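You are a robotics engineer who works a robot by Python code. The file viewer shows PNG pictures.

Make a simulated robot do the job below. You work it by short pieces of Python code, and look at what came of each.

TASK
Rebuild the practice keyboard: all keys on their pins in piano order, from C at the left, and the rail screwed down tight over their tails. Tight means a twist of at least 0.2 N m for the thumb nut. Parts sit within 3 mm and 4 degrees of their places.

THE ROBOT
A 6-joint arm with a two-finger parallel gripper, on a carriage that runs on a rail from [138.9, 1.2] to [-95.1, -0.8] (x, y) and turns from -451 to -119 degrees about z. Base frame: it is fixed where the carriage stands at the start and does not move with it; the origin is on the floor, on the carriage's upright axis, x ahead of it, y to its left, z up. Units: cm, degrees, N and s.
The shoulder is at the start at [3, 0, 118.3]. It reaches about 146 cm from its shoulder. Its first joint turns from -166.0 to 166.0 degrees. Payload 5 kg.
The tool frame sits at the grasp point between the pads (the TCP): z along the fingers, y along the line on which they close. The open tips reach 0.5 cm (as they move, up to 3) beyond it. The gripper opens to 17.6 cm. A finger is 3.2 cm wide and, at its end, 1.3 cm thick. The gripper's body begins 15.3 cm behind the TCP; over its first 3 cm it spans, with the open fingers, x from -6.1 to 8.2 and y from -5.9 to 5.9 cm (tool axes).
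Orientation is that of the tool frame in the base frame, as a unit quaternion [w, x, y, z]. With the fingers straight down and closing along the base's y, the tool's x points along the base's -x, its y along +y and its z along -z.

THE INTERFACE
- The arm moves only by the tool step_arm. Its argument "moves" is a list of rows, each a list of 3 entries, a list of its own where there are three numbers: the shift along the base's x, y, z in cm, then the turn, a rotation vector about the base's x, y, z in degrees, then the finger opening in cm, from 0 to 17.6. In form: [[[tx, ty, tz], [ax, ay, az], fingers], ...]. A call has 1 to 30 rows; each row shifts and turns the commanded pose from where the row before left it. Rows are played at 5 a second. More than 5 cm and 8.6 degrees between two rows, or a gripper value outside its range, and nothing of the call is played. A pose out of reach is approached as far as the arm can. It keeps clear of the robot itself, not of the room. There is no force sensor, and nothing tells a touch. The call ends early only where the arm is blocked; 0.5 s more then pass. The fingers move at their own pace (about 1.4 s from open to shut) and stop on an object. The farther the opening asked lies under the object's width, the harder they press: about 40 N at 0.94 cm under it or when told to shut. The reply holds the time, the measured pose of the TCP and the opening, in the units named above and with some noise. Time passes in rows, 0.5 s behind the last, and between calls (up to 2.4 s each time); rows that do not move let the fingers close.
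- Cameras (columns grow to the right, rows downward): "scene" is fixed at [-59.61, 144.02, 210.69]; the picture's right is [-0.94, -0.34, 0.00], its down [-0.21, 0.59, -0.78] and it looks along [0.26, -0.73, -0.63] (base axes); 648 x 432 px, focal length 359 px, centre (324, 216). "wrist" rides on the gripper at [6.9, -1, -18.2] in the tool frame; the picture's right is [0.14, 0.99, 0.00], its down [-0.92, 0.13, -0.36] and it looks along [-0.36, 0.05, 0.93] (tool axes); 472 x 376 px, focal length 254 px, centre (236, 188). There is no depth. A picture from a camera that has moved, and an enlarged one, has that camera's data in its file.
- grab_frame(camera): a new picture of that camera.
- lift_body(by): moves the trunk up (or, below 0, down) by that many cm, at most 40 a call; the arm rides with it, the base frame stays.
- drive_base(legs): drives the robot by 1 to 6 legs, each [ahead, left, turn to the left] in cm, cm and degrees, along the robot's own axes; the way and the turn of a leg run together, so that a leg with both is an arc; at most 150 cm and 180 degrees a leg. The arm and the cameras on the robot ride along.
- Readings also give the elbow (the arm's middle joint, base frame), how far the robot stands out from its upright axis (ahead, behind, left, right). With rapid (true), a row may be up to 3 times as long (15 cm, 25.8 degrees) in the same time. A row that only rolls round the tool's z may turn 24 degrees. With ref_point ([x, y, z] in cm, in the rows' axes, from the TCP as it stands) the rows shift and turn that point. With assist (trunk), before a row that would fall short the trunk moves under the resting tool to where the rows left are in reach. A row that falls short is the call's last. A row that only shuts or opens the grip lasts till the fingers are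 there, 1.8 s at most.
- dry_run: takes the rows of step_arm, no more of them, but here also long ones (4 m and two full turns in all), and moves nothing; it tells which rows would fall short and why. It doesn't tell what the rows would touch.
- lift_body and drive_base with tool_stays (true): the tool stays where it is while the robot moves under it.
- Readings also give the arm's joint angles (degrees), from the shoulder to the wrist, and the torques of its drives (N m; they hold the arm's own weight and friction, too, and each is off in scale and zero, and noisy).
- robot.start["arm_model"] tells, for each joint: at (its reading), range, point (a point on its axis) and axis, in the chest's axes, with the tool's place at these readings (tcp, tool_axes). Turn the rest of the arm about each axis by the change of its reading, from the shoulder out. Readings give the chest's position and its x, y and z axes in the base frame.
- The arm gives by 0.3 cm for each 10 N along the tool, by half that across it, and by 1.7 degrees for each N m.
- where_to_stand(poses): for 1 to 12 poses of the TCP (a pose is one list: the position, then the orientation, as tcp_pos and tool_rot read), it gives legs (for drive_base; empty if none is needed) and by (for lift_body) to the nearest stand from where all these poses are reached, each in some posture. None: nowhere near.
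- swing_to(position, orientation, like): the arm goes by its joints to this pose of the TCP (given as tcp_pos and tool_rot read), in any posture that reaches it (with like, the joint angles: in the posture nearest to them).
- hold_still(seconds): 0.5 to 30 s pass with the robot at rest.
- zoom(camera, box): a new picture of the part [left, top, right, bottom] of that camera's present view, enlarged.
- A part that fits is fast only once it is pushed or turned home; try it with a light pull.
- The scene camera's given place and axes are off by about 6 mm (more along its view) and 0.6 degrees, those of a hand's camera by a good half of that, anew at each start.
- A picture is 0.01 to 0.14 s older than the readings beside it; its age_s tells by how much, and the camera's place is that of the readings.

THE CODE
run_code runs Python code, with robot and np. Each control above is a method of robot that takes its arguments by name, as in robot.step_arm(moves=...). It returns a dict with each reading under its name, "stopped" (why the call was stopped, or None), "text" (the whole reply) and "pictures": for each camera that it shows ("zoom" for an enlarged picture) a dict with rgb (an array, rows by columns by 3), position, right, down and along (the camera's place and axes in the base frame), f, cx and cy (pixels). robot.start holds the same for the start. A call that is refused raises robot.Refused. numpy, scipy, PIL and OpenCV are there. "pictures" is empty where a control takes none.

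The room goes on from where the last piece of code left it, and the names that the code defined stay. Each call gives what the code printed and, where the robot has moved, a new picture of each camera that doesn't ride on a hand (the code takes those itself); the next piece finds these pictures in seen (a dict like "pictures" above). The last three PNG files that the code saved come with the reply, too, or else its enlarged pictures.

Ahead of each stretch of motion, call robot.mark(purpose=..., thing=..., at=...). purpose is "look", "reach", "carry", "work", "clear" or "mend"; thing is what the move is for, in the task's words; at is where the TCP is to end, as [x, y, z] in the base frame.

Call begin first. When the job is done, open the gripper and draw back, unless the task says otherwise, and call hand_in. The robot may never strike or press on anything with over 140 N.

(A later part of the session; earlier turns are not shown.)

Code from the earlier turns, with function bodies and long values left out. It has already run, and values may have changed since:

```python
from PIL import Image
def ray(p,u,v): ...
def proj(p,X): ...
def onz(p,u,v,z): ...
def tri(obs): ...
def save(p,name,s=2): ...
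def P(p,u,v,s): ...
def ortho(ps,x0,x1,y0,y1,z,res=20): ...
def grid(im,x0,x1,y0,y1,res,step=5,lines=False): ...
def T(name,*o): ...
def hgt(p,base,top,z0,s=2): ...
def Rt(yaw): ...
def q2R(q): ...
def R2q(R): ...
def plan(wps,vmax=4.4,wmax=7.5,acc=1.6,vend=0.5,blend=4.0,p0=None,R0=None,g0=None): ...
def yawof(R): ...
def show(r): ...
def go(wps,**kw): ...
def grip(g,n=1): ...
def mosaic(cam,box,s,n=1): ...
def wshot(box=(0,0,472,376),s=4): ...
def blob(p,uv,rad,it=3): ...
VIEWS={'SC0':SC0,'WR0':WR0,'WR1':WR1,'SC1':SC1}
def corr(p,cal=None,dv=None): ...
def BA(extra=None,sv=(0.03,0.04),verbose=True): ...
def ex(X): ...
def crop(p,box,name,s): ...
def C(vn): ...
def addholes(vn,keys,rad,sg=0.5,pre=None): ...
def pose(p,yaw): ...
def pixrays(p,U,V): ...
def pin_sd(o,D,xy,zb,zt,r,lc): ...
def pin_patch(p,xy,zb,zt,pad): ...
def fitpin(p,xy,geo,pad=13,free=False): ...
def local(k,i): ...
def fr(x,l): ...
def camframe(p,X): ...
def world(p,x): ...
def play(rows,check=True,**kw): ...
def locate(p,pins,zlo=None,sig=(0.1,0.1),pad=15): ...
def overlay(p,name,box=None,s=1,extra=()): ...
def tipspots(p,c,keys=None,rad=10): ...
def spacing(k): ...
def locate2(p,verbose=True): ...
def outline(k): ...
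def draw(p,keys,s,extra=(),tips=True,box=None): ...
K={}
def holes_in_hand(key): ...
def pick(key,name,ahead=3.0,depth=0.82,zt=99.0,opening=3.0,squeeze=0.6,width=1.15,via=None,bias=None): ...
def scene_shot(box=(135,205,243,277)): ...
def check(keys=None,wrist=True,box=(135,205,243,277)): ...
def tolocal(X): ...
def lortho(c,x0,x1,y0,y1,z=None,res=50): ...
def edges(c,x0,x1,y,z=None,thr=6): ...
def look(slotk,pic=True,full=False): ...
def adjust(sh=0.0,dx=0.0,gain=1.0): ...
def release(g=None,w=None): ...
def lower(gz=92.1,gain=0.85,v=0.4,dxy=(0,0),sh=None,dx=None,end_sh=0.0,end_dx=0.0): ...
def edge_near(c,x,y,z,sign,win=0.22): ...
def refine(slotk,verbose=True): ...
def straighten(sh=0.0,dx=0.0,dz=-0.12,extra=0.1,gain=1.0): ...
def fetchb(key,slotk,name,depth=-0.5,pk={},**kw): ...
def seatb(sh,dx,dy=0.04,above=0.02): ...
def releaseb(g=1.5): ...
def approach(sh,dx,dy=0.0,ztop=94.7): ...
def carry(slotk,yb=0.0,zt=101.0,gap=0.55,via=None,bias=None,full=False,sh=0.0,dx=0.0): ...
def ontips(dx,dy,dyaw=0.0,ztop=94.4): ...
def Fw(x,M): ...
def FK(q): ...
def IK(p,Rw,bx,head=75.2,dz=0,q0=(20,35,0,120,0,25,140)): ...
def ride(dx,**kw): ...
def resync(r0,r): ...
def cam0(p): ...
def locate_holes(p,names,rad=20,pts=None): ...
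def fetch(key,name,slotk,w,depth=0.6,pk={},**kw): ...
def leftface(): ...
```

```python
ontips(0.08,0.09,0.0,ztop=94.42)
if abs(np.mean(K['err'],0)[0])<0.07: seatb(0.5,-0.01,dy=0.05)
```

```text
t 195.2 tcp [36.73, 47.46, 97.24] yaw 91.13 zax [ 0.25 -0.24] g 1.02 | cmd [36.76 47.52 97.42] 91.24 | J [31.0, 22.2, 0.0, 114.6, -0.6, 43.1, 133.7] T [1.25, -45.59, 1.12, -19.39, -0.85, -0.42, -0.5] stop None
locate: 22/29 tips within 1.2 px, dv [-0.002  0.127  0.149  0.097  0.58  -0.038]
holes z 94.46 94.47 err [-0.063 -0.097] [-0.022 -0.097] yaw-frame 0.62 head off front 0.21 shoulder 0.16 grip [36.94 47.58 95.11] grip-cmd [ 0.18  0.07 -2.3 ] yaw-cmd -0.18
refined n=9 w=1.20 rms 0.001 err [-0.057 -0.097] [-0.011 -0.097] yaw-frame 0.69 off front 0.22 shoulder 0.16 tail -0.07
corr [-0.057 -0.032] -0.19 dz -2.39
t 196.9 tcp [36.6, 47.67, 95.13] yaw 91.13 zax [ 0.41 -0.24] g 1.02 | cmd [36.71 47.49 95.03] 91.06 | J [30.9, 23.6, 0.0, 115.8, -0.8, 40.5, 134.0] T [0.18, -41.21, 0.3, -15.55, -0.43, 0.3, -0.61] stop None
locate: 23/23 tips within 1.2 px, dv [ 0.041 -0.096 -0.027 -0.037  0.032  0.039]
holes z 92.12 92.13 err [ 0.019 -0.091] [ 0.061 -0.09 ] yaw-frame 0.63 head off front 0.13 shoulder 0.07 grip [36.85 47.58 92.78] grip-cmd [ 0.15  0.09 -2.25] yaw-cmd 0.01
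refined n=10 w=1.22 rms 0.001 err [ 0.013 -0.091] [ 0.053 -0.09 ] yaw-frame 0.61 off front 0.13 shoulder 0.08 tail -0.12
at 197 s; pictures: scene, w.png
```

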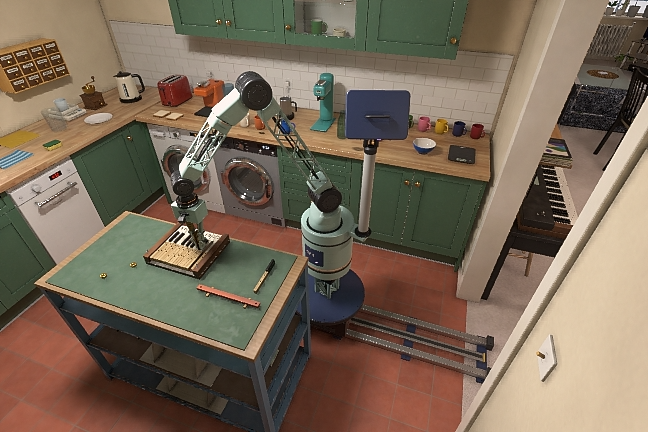

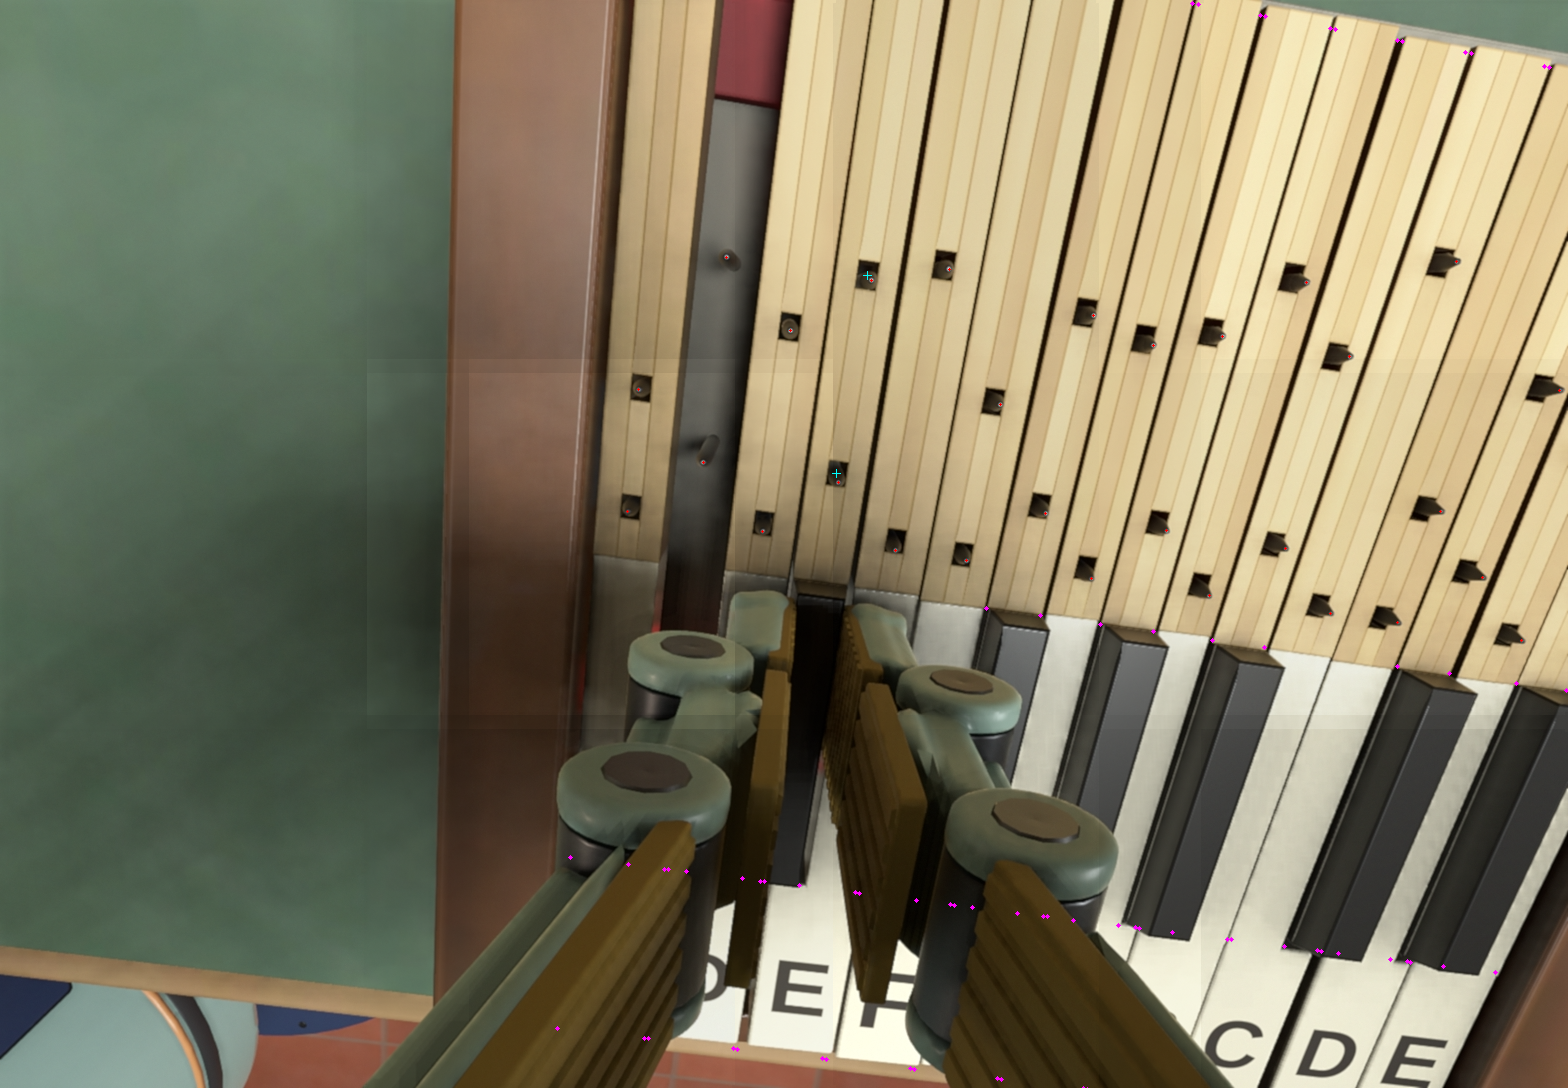

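```python
releaseb(1.5)
c=fetchb('k6','C#1','black key for lower C sharp',depth=-0.68,yb=-0.25,sh=0.15,dx=-0.025,full=True,pk=dict(zt=99.5,bias=np.array([0.22,0.0,-2.38])));leftface()
```

```text
t 197.4 tcp [36.58, 47.67, 95.11] yaw 90.97 zax [ 0.49 -0.32] g 1.48 | cmd [36.71 47.49 95.03] 91.06 | J [30.9, 23.6, 0.0, 115.8, -0.9, 40.5, 134.2] T [2.33, -45.08, 0.32, -17.1, -0.42, -0.45, -0.3] stop None
t 200.9 tcp [1.96, 46.87, 92.24] yaw 90.57 zax [ 0.41 -0.24] g 2.95 | cmd [ 1.98 46.73 92.31] 90.65 | J [-0.4, 14.0, 0.0, 138.8, -1.0, 27.3, 166.2] T [0.83, -28.67, 1.47, -14.1, -0.78, -0.39, -0.15] stop None
t 201.6 tcp [1.96, 46.88, 92.24] yaw 90.57 zax [ 0.41 -0.24] g 1.03 | cmd [ 1.98 46.73 92.31] 90.65 | J [-0.4, 13.9, 0.0, 138.9, -1.0, 27.3, 166.2] T [0.79, -30.22, 0.42, -14.13, -0.51, -0.53, -0.19] stop None
k6 scale 0.9988 hole0-grip [-0.034  3.926 -0.682] yaw 90.41 moved [-0.03 -0.04  0.02]
t 205.2 tcp [33.85, 47.65, 98.11] yaw 90.57 zax [ 0.41 -0.24] g 1.03 | cmd [33.91 47.58 98.27] 90.84 | J [29.1, 20.3, 0.0, 116.6, -0.7, 43.0, 136.1] T [1.09, -41.43, 1.5, -18.7, -0.59, -0.71, -0.33] stop None
locate: 18/22 tips within 1.2 px, dv [ 0.044 -0.009  0.17   0.041  0.172  0.086]
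holes z 95.30 95.30 err [0.01  0.011] [0.012 0.011] yaw-frame 0.03 head off front -0.00 shoulder -0.01 grip [34.09 47.62 95.97] grip-cmd [ 0.17  0.05 -2.3 ] yaw-cmd -0.37
refine failed [[0.5        2.13340237 1.185     ]
 [2.5        2.12234219 1.185     ]
 [3.5        2.1243121  1.19      ]]
0 expect 1.54 top [(np.float64(1.32), -10), (np.float64(1.43), 19), (np.float64(1.54), 33)] bottom [(np.float64(1.39), -16), (np.float64(1.5), 26), (np.float64(1.63), 35)]
3 expect 1.54 top [(np.float64(1.31), -15), (np.float64(1.43), 22), (np.float64(1.53), 68)] bottom [(np.float64(1.38), -15), (np.float64(1.5), 20), (np.float64(1.62), 67)]
6 expect 1.54 top [(np.float64(1.3), -14), (np.float64(1.42), 20), (np.float64(1.53), 70)] bottom [(np.float64(1.37), -13), (np.float64(1.5), 20), (np.float64(1.61), 64)]
8 expect 1.54 top [(np.float64(1.3), -26), (np.float64(1.41), 33), (np.float64(1.52), 72)] bottom [(np.float64(1.37), -25), (np.float64(1.48), 34), (np.float64(1.6), 66)]
at 205 s; pictures: scene, w.png
```

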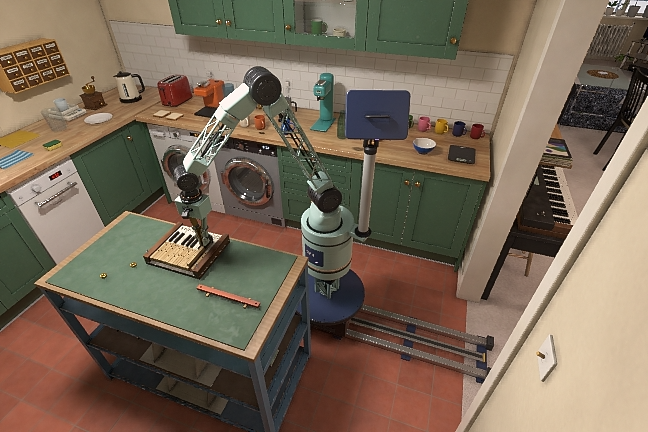

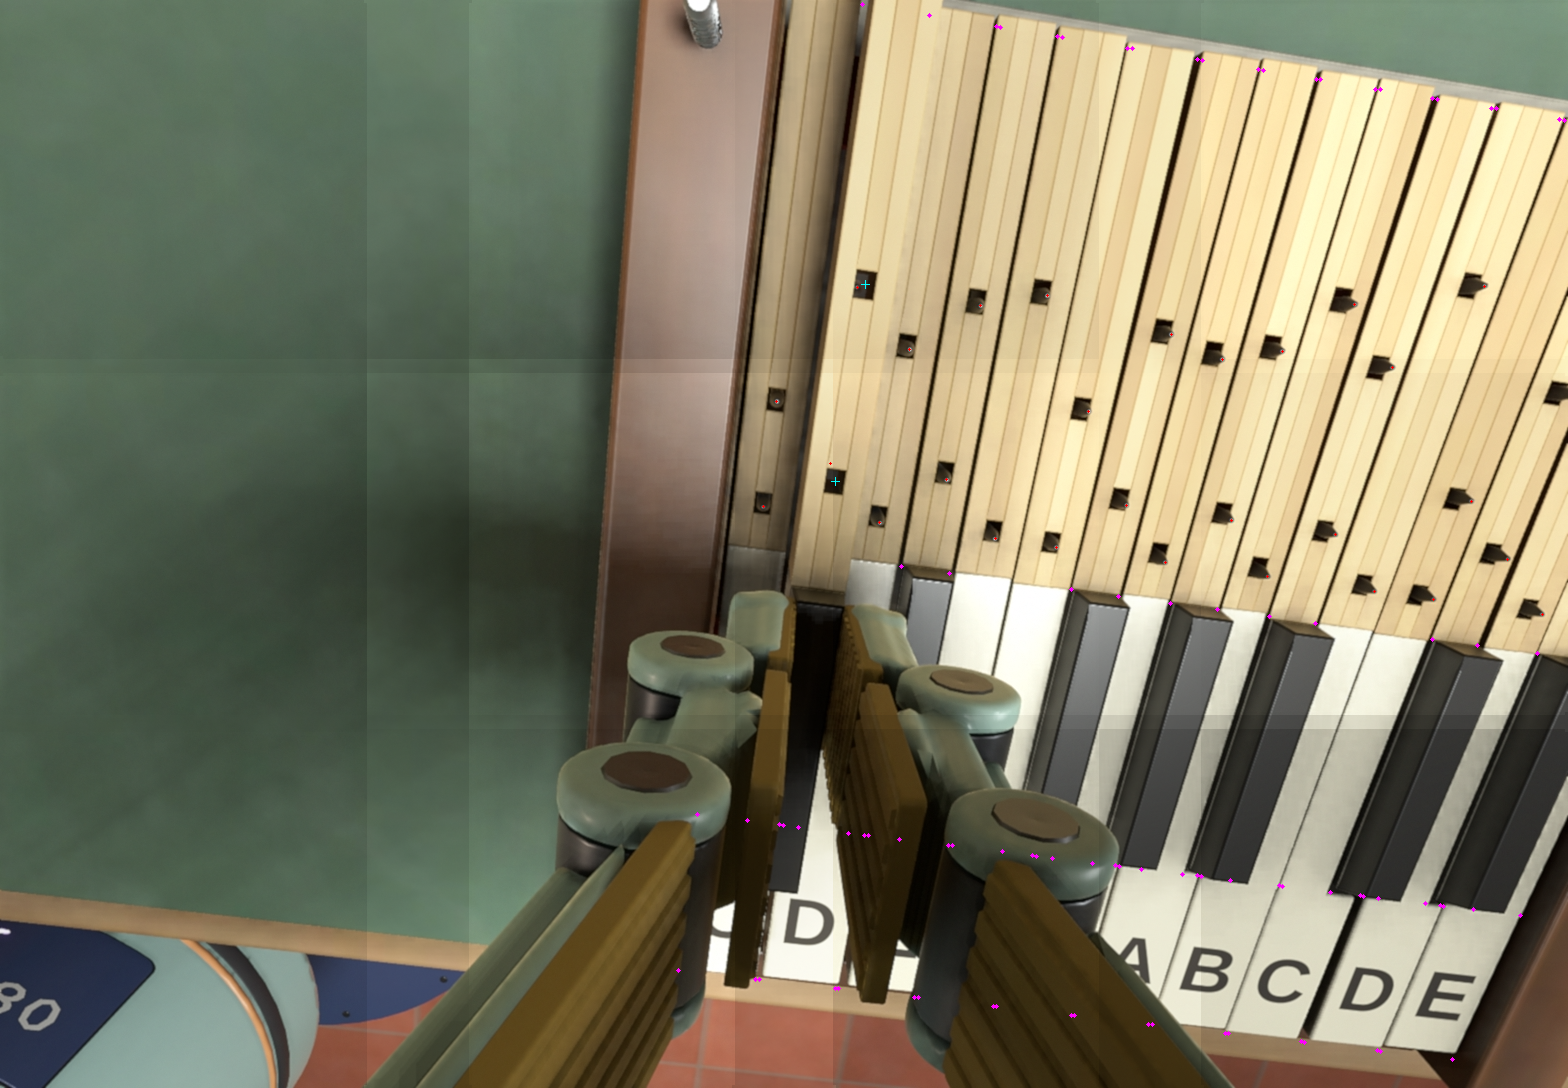

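```python
lower(gz=93.55,sh=0.1,dx=0.0,end_sh=0.1,end_dx=-0.01,dxy=(0,0.03)); look('C#1',full=True)
```

```text
corr [0.01  0.039] 0.0 dz -2.42
t 207.4 tcp [33.8, 47.66, 95.76] yaw 90.49 zax [ 0.41 -0.24] g 1.03 | cmd [33.91 47.62 95.85] 90.84 | J [29.1, 21.8, 0.0, 117.9, -0.8, 40.1, 136.4] T [0.55, -42.7, 1.38, -19.0, -0.22, -0.38, -0.27] stop None
locate: 19/20 tips within 1.2 px, dv [ 0.002  0.016  0.054 -0.002  0.006  0.091]
holes z 92.81 92.81 err [ 0.068 -0.025] [ 0.064 -0.025] yaw-frame -0.05 head off front -0.08 shoulder -0.08 grip [34.02 47.66 93.5 ] grip-cmd [ 0.11  0.05 -2.35] yaw-cmd -0.45
at 207 s; pictures: scene, w.png
```

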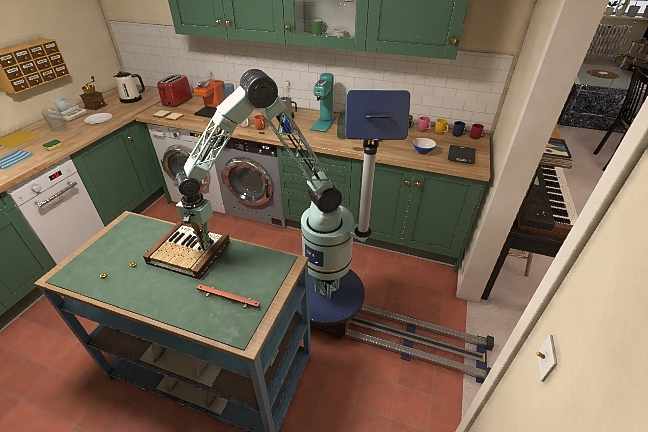

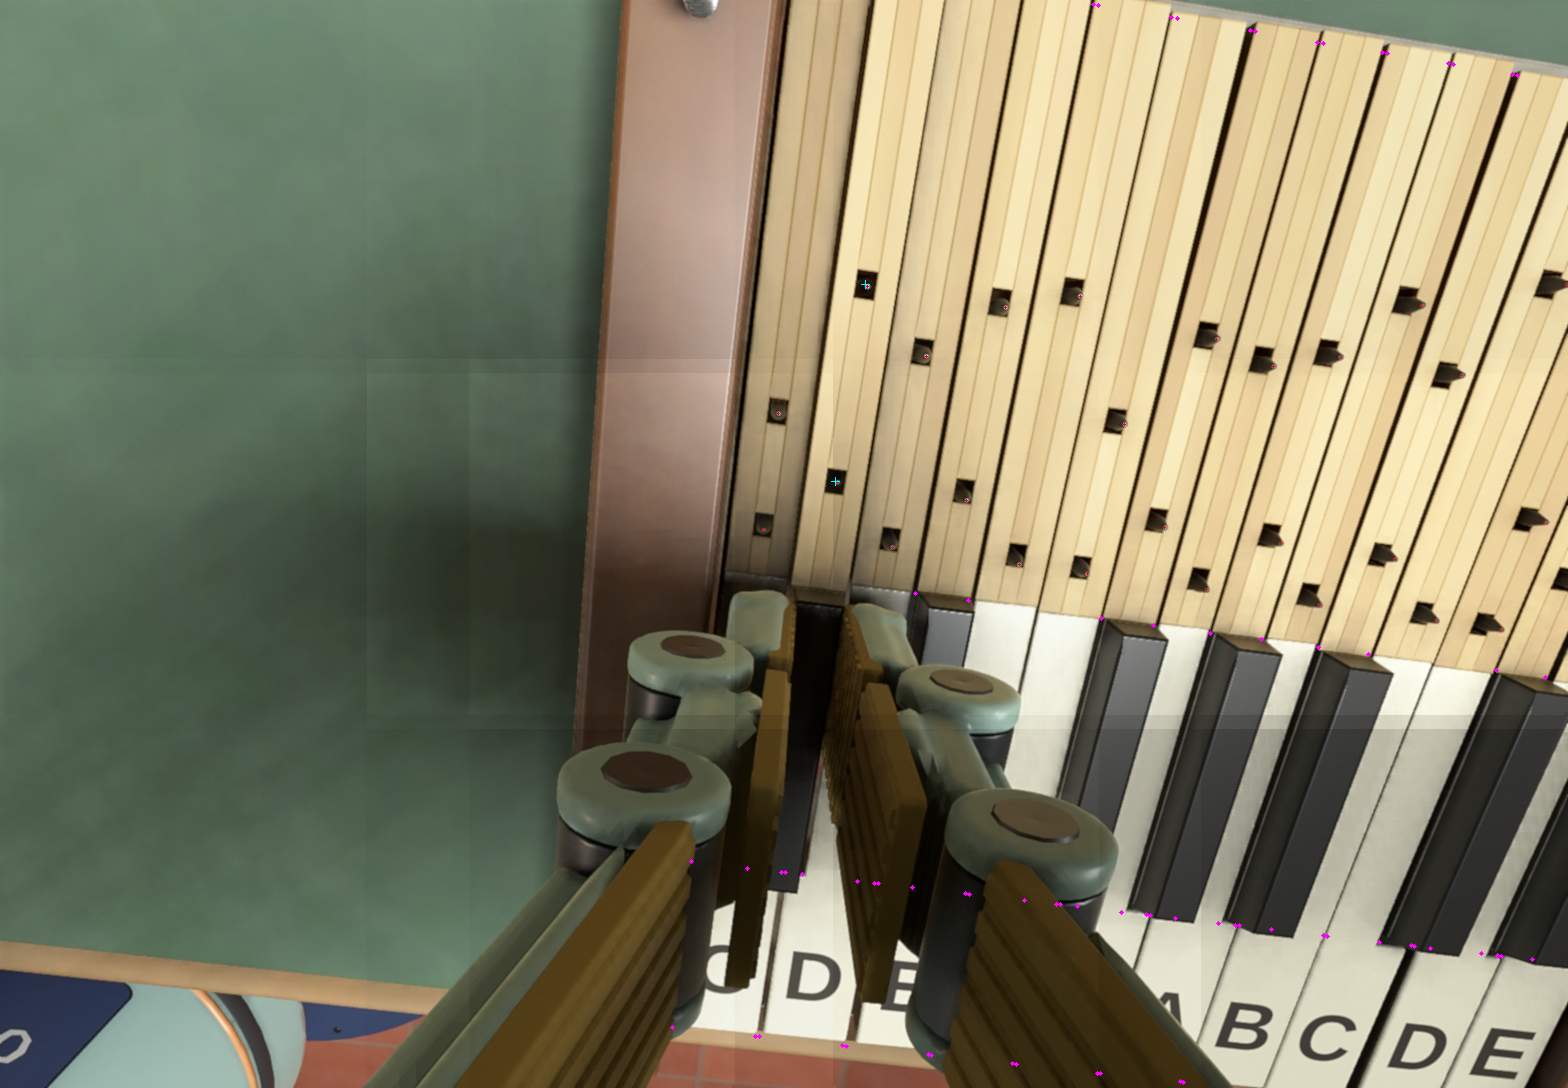

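```python
release(w=1.15); check()
```

```text
t 207.9 tcp [33.83, 47.66, 95.78] yaw 90.49 zax [ 0.41 -0.24] g 1.28 | cmd [33.91 47.62 95.85] 90.84 | J [29.1, 21.8, 0.0, 117.9, -0.8, 40.1, 136.4] T [1.21, -42.72, 1.34, -17.82, -0.61, -0.44, -0.29] stop None
locate: 19/19 tips within 1.2 px, dv [-0.003  0.017  0.06  -0.046 -0.015  0.074]
grip [34.05 47.66 93.52] grip-cmd [ 0.13  0.05 -2.33]
at 208 s; pictures: scene, s.png, w.png
```

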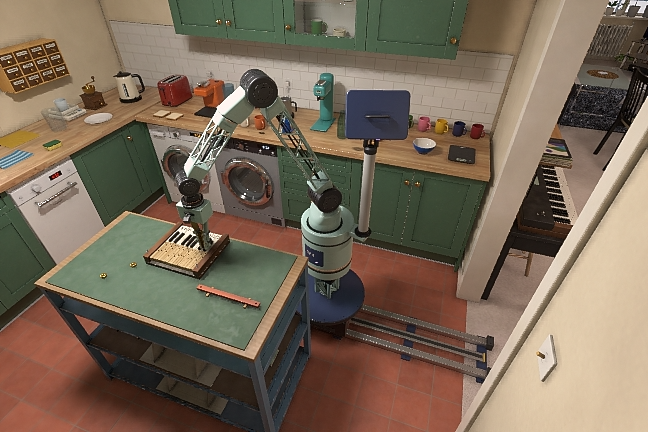

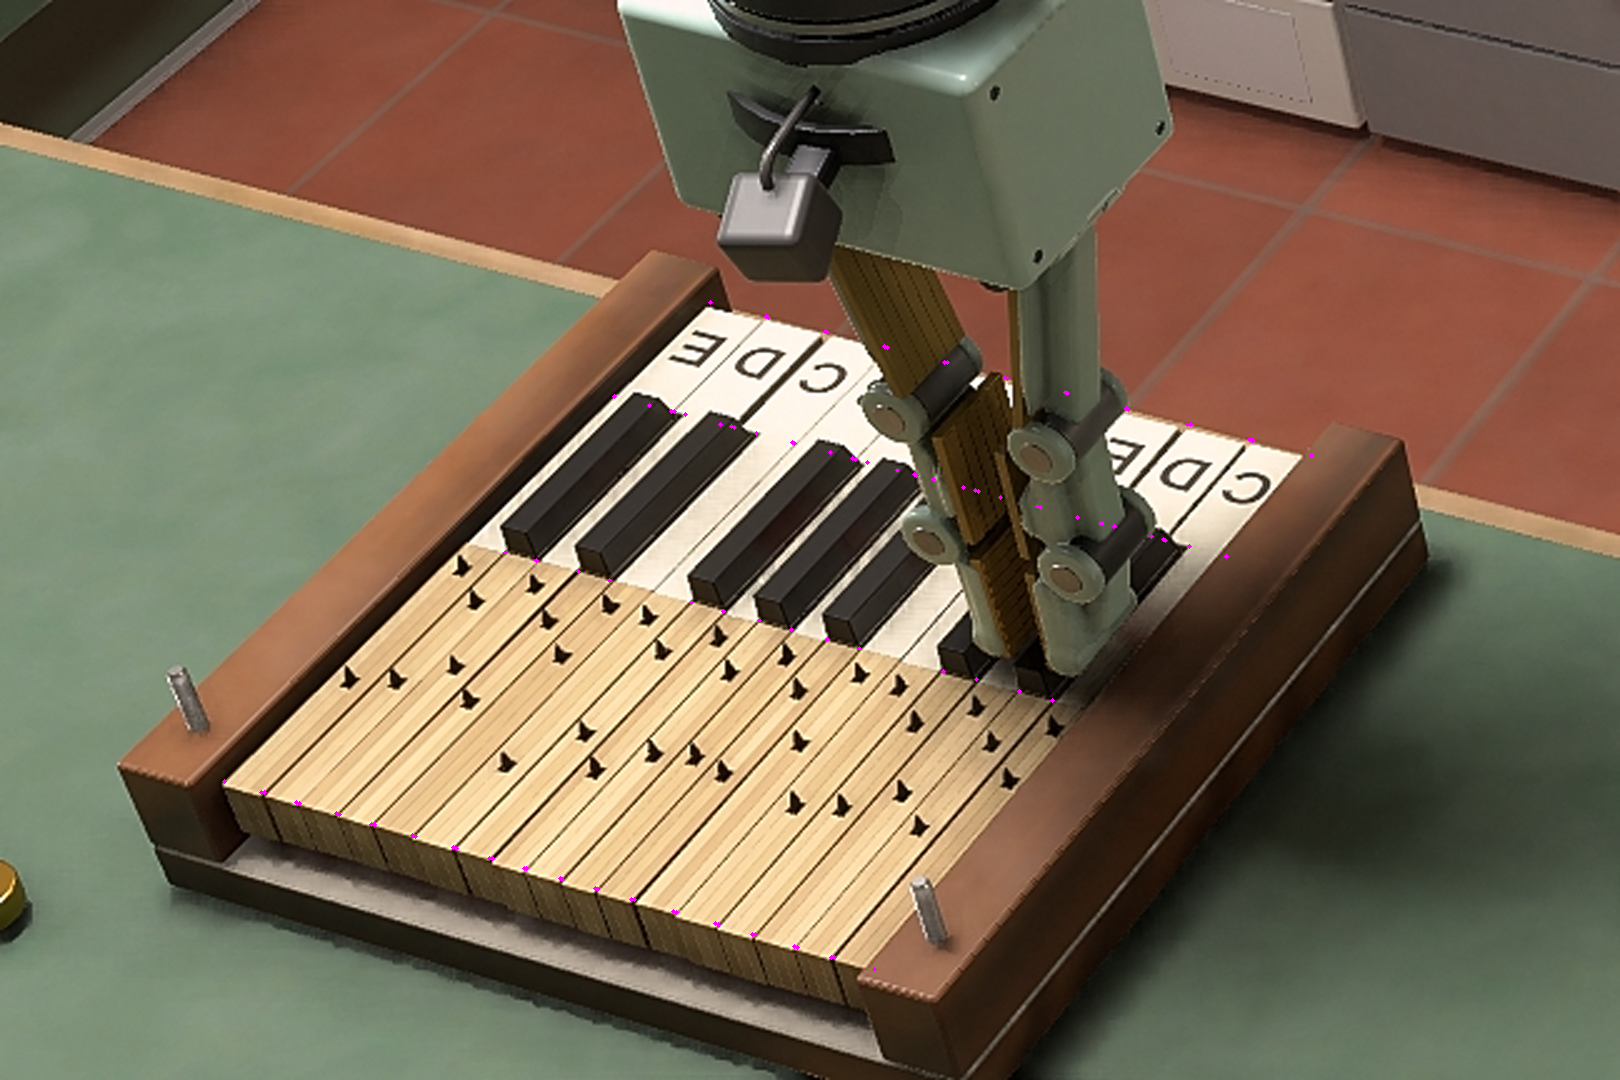

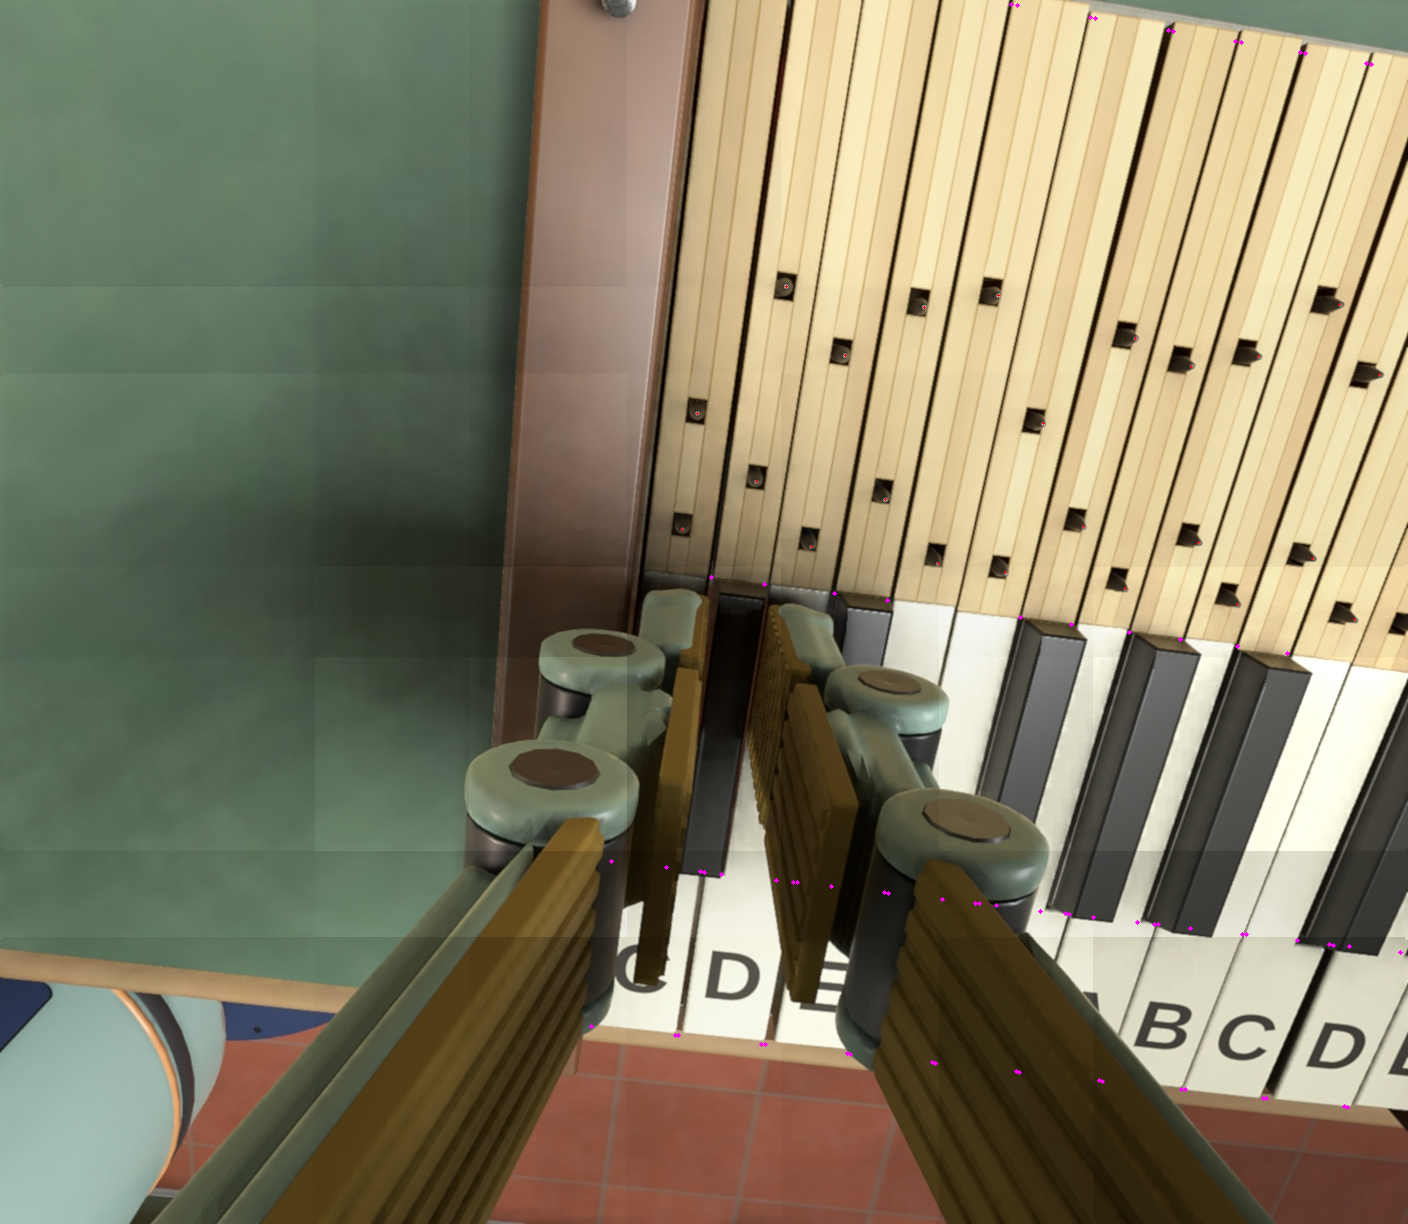

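```python
print(list(VIEWS))
sR=scene_shot((185,272,275,322)); save(sR,'rail.png',3)
sN=scene_shot((90,252,198,290)); save(sN,'nuts.png',2.5)
```

```text
['SC0', 'WR0', 'WR1', 'SC1', 'WR2', 'SC2', 'WR3', 'WR4', 'WR5', 'WR6', 'SC6', 'SF', 'WF']
at 208 s; pictures: rail.png, nuts.png
```

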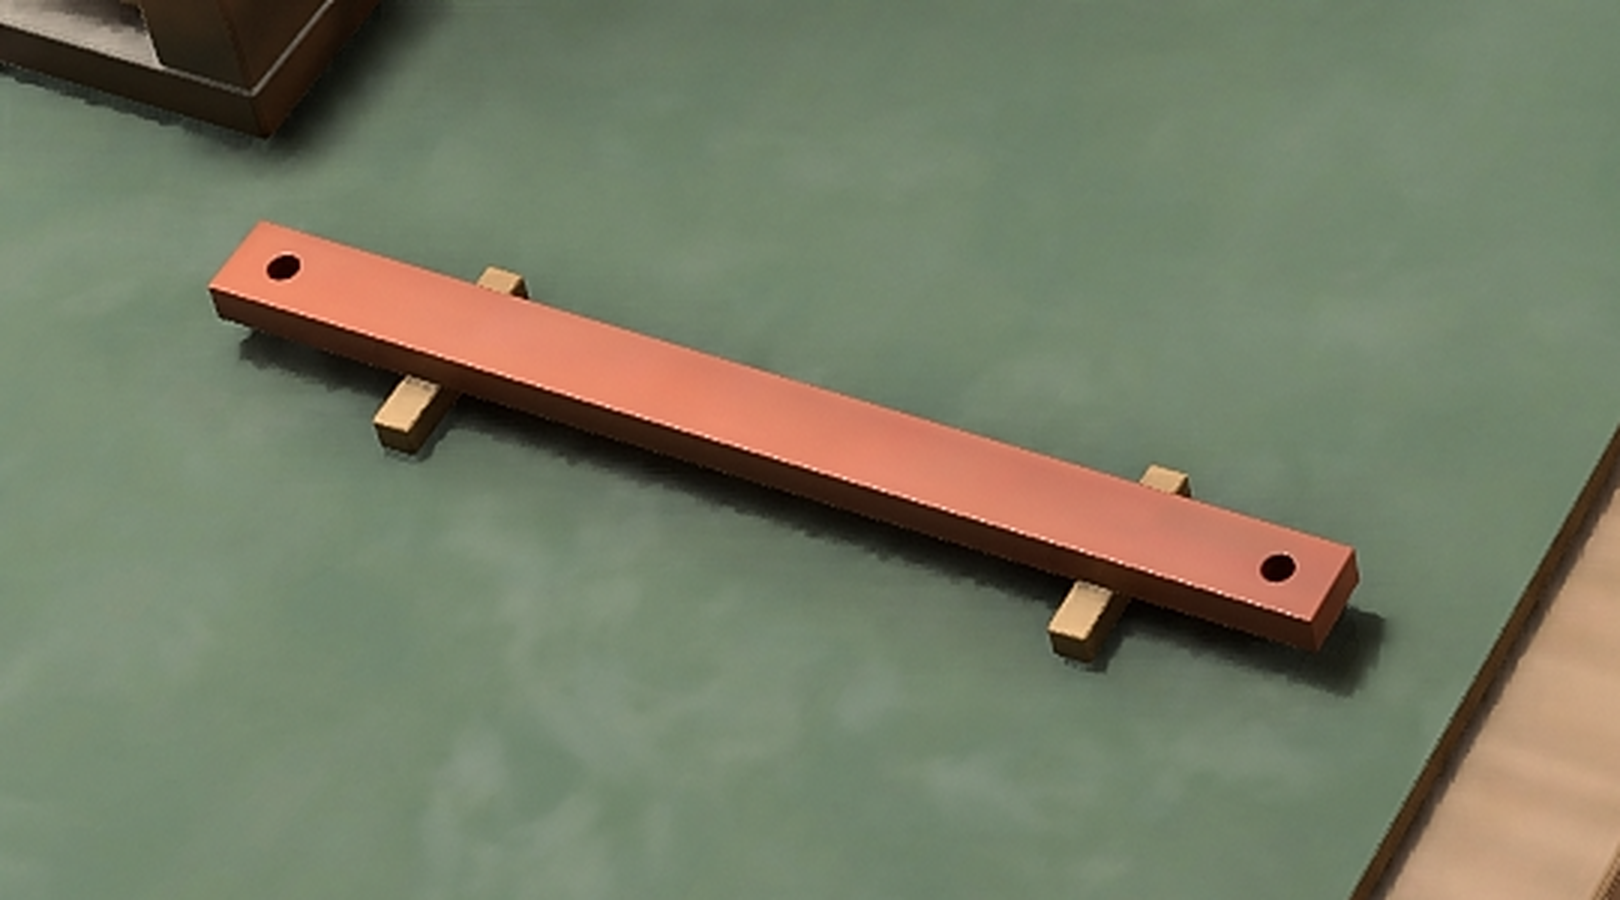

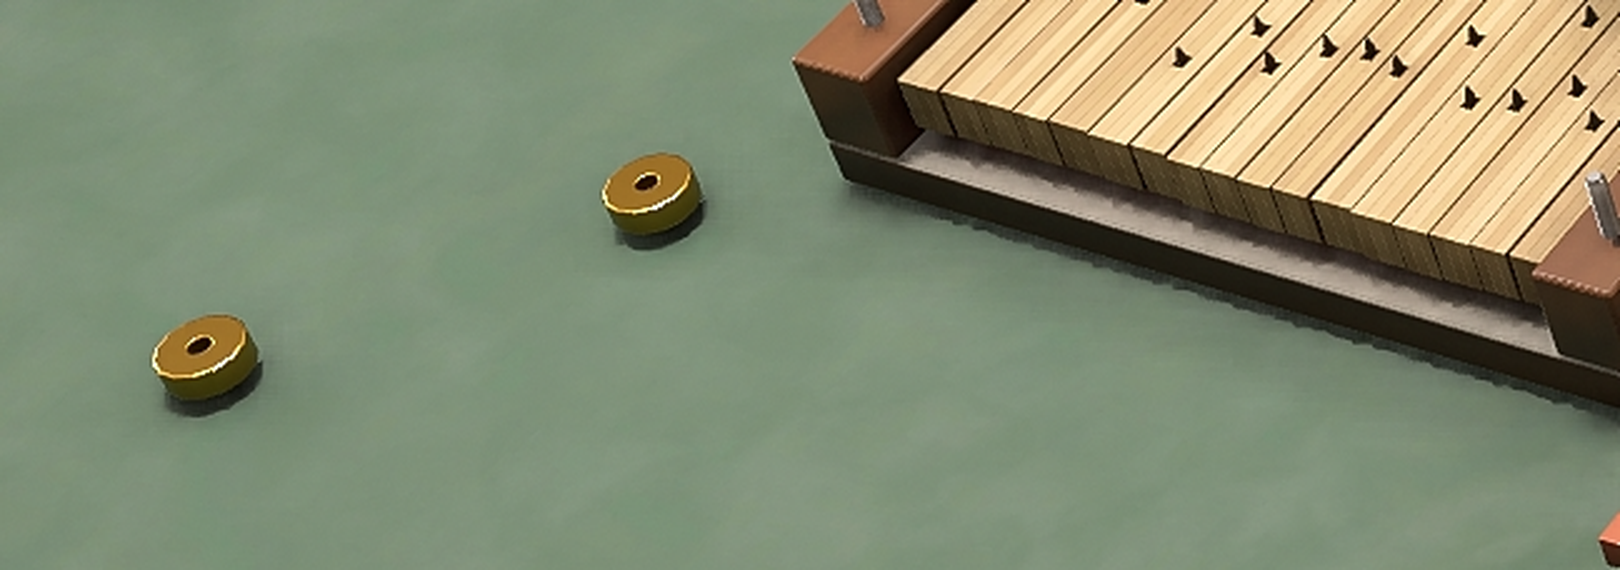

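```python
crop(sN,(215,40,305,115),'n1.png',10)
crop(sN,(35,105,125,180),'n2.png',10)
s=3
# rail
for nm,b_,t in [('spacer1 near corner',(409,457),(405,431)),('spacer1 left',(380,448),(374,421)),('spacer2',(1086,666),(1085,640)),('spacer2 l',(1052,655),(1048,630))]:
    print(nm,hgt(sR,b_,t,87.25,s))
h1=blob(sR,(283/3,267/3),12);h2=blob(sR,(1277/3,567/3),12);print(h1,h2)
for z in(88.9,89.05,89.2,89.35,89.5):
    a=onz(sR,*h1[0],z);b_=onz(sR,*h2[0],z);print(z,a.round(2),b_.round(2),np.linalg.norm(a-b_).round(3),np.degrees(np.arctan2(*(a-b_)[1::-1])).round(2))
    print('   corners',[onz(sR,u/3,v/3,z)[:2].round(2).tolist() for u,v in[(262,221),(209,287),(1313,622),(1354,548)]])
print(hgt(sR,(209,287),(219,317),89.2,3),hgt(sR,(1313,622),(1318,653),89.2,3))
# which stored wrist views see the nuts / rail / studs
for vn in VIEWS:
    c=C(vn);H,W=c['rgb'].shape[:2]
    print(vn,c['position'].round(1),(W,H),[(n,proj(c,X).round().tolist()) for n,X in dict(n1=(62.6,65,88.5),n2=(70.4,74.8,88.5),sR=(56.84,59.72,95.2),sL=(30.3,59.5,95.2),h1=(24.9,66.2,89.3)).items() if 0<proj(c,X)[0]<W and 0<proj(c,X)[1]<H])
```

```text
spacer1 near corner (array([20.2 , 68.66, 87.25]), np.float64(88.17), np.float64(1.35))
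spacer1 left (array([21.  , 68.66, 87.25]), np.float64(88.22), np.float64(0.85))
spacer2 (array([ 2.15, 68.52, 87.25]), np.float64(88.18), np.float64(1.54))
spacer2 l (array([ 3.04, 68.51, 87.25]), np.float64(88.16), np.float64(0.53))
(array([94.55908148, 89.24432582]), np.float64(69.703125)) (array([426.00932978, 189.42545697]), np.float64(82.0625))
88.9 [25.21 65.84 88.9 ] [-1.47 65.64 88.9 ] 26.688 0.41
   corners [[26.56, 64.78], [26.55, 66.94], [-2.94, 66.71], [-2.85, 64.54]]
89.05 [25.11 65.93 89.05] [-1.54 65.74 89.05] 26.655 0.41
   corners [[26.45, 64.88], [26.44, 67.04], [-3.01, 66.81], [-2.92, 64.64]]
89.2 [25.01 66.03 89.2 ] [-1.62 65.84 89.2 ] 26.622 0.41
   corners [[26.35, 64.98], [26.34, 67.13], [-3.07, 66.9], [-2.99, 64.74]]
89.35 [24.9  66.12 89.35] [-1.69 65.93 89.35] 26.589 0.41
   corners [[26.24, 65.07], [26.23, 67.23], [-3.14, 67.0], [-3.06, 64.84]]
89.5 [24.8  66.22 89.5 ] [-1.76 66.03 89.5 ] 26.557 0.41
   corners [[26.14, 65.17], [26.13, 67.32], [-3.21, 67.09], [-3.13, 64.93]]
(array([26.34, 67.13, 89.2 ]), np.float64(88.1), np.float64(0.05)) (array([-3.07, 66.9 , 89.2 ]), np.float64(88.06), np.float64(0.23))
SC0 [-59.1 143.7 210.3] (1410, 720) [('n1', [319.0, 359.0]), ('n2', [139.0, 423.0]), ('sR', [401.0, 268.0]), ('sL', [698.0, 353.0]), ('h1', [724.0, 492.0])]
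WR0 [ 67.6  20.3 138.5] (1888, 1128) []
WR1 [ 79.1  54.2 114.8] (1888, 1504) []
SC1 [-59.1 143.7 210.3] (648, 432) [('sR', [455.0, 412.0])]
WR2 [ 79.1  54.2 109.2] (944, 1128) []
SC2 [-59.1 143.7 210.3] (648, 432) [('n1', [319.0, 419.0]), ('sR', [401.0, 328.0])]
WR3 [ 48.5  54.4 120.2] (1888, 1128) [('n1', [1540.0, 8.0]), ('sR', [1364.0, 154.0])]
WR4 [ 40.6  54.4 114.9] (1408, 752) []
WR5 [ 41.   54.4 113.4] (1408, 752) []
WR6 [ 40.8  54.6 111.3] (1408, 1128) []
SC6 [-59.1 143.7 210.3] (648, 432) [('sR', [71.0, 268.0]), ('sL', [368.0, 353.0])]
SF [-59.1 143.7 210.3] (648, 432) []
WF [-10.8  50.4 113.3] (1408, 1320) []
at 208 s; pictures: n1.png, n2.png
```

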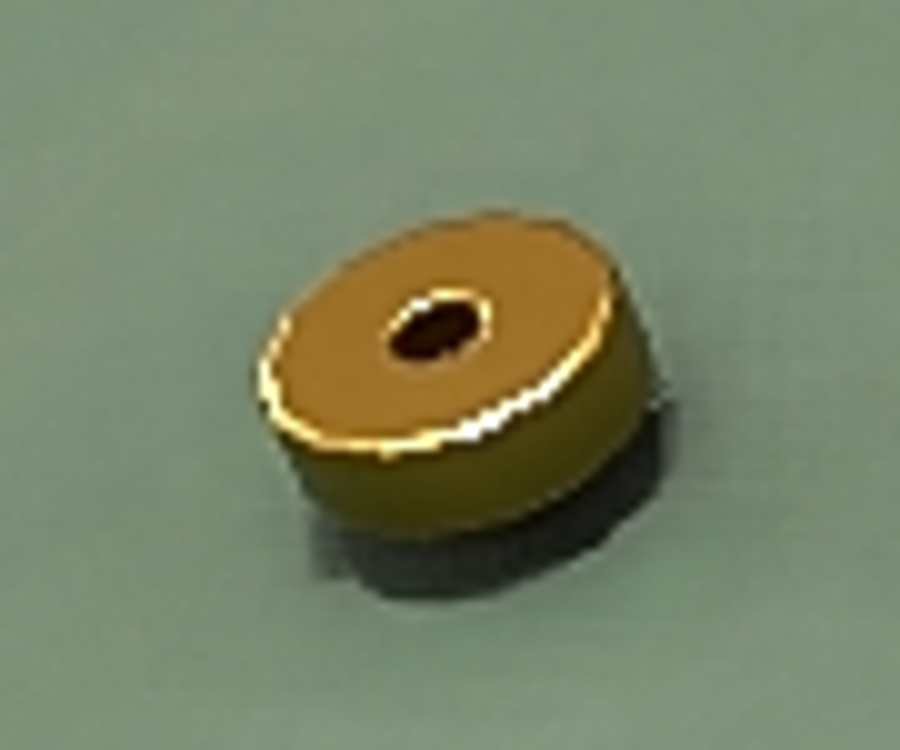

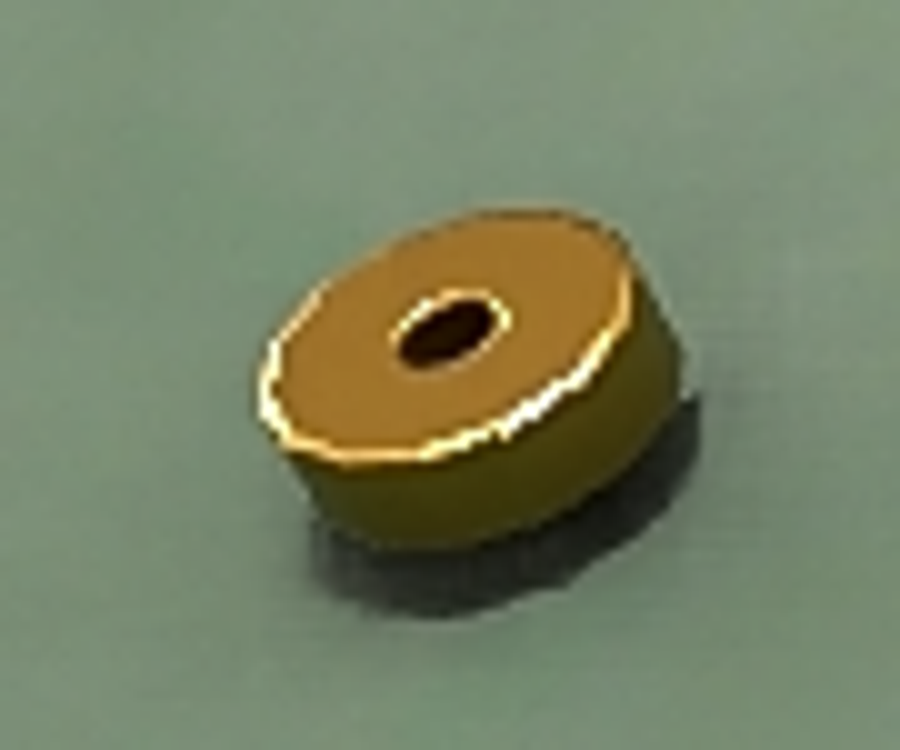

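```python
pw=wshot((40,0,432,282),4);cw=locate2(pw)
pw6=mosaic('wrist',[170,0,170+78,62],6)
sF=scene_shot((135,215,243,287))
w3=C('WR3')
def cut(c,X,half,s):
    u,v=proj(c,X);b=(int(u-half),int(v-half),int(u+half),int(v+half))
    im=Image.fromarray(c['rgb']).crop(b).resize((2*half*s,2*half*s),Image.BICUBIC);return im,b
ims=[cut(sF,(56.84,59.72,94),25,16),cut(sF,(30.3,59.5,94),25,16),cut(w3,(56.84,59.72,94),80,5),cut(cw,(30.3,59.5,92.8),50,8)]
W=Image.new('RGB',(1600,1600))
for i,(im,b) in enumerate(ims): W.paste(im,(800*(i%2),800*(i//2)));print(b)
W.save('studs.png')
```

```text
locate: 18/18 tips within 1.2 px, dv [-0.004  0.017  0.059 -0.024 -0.035  0.068]
(50, 194, 100, 244)
(346, 278, 396, 328)
(1264, 83, 1424, 243)
(650, -6, 750, 93)
at 208 s; pictures: studs.png
```

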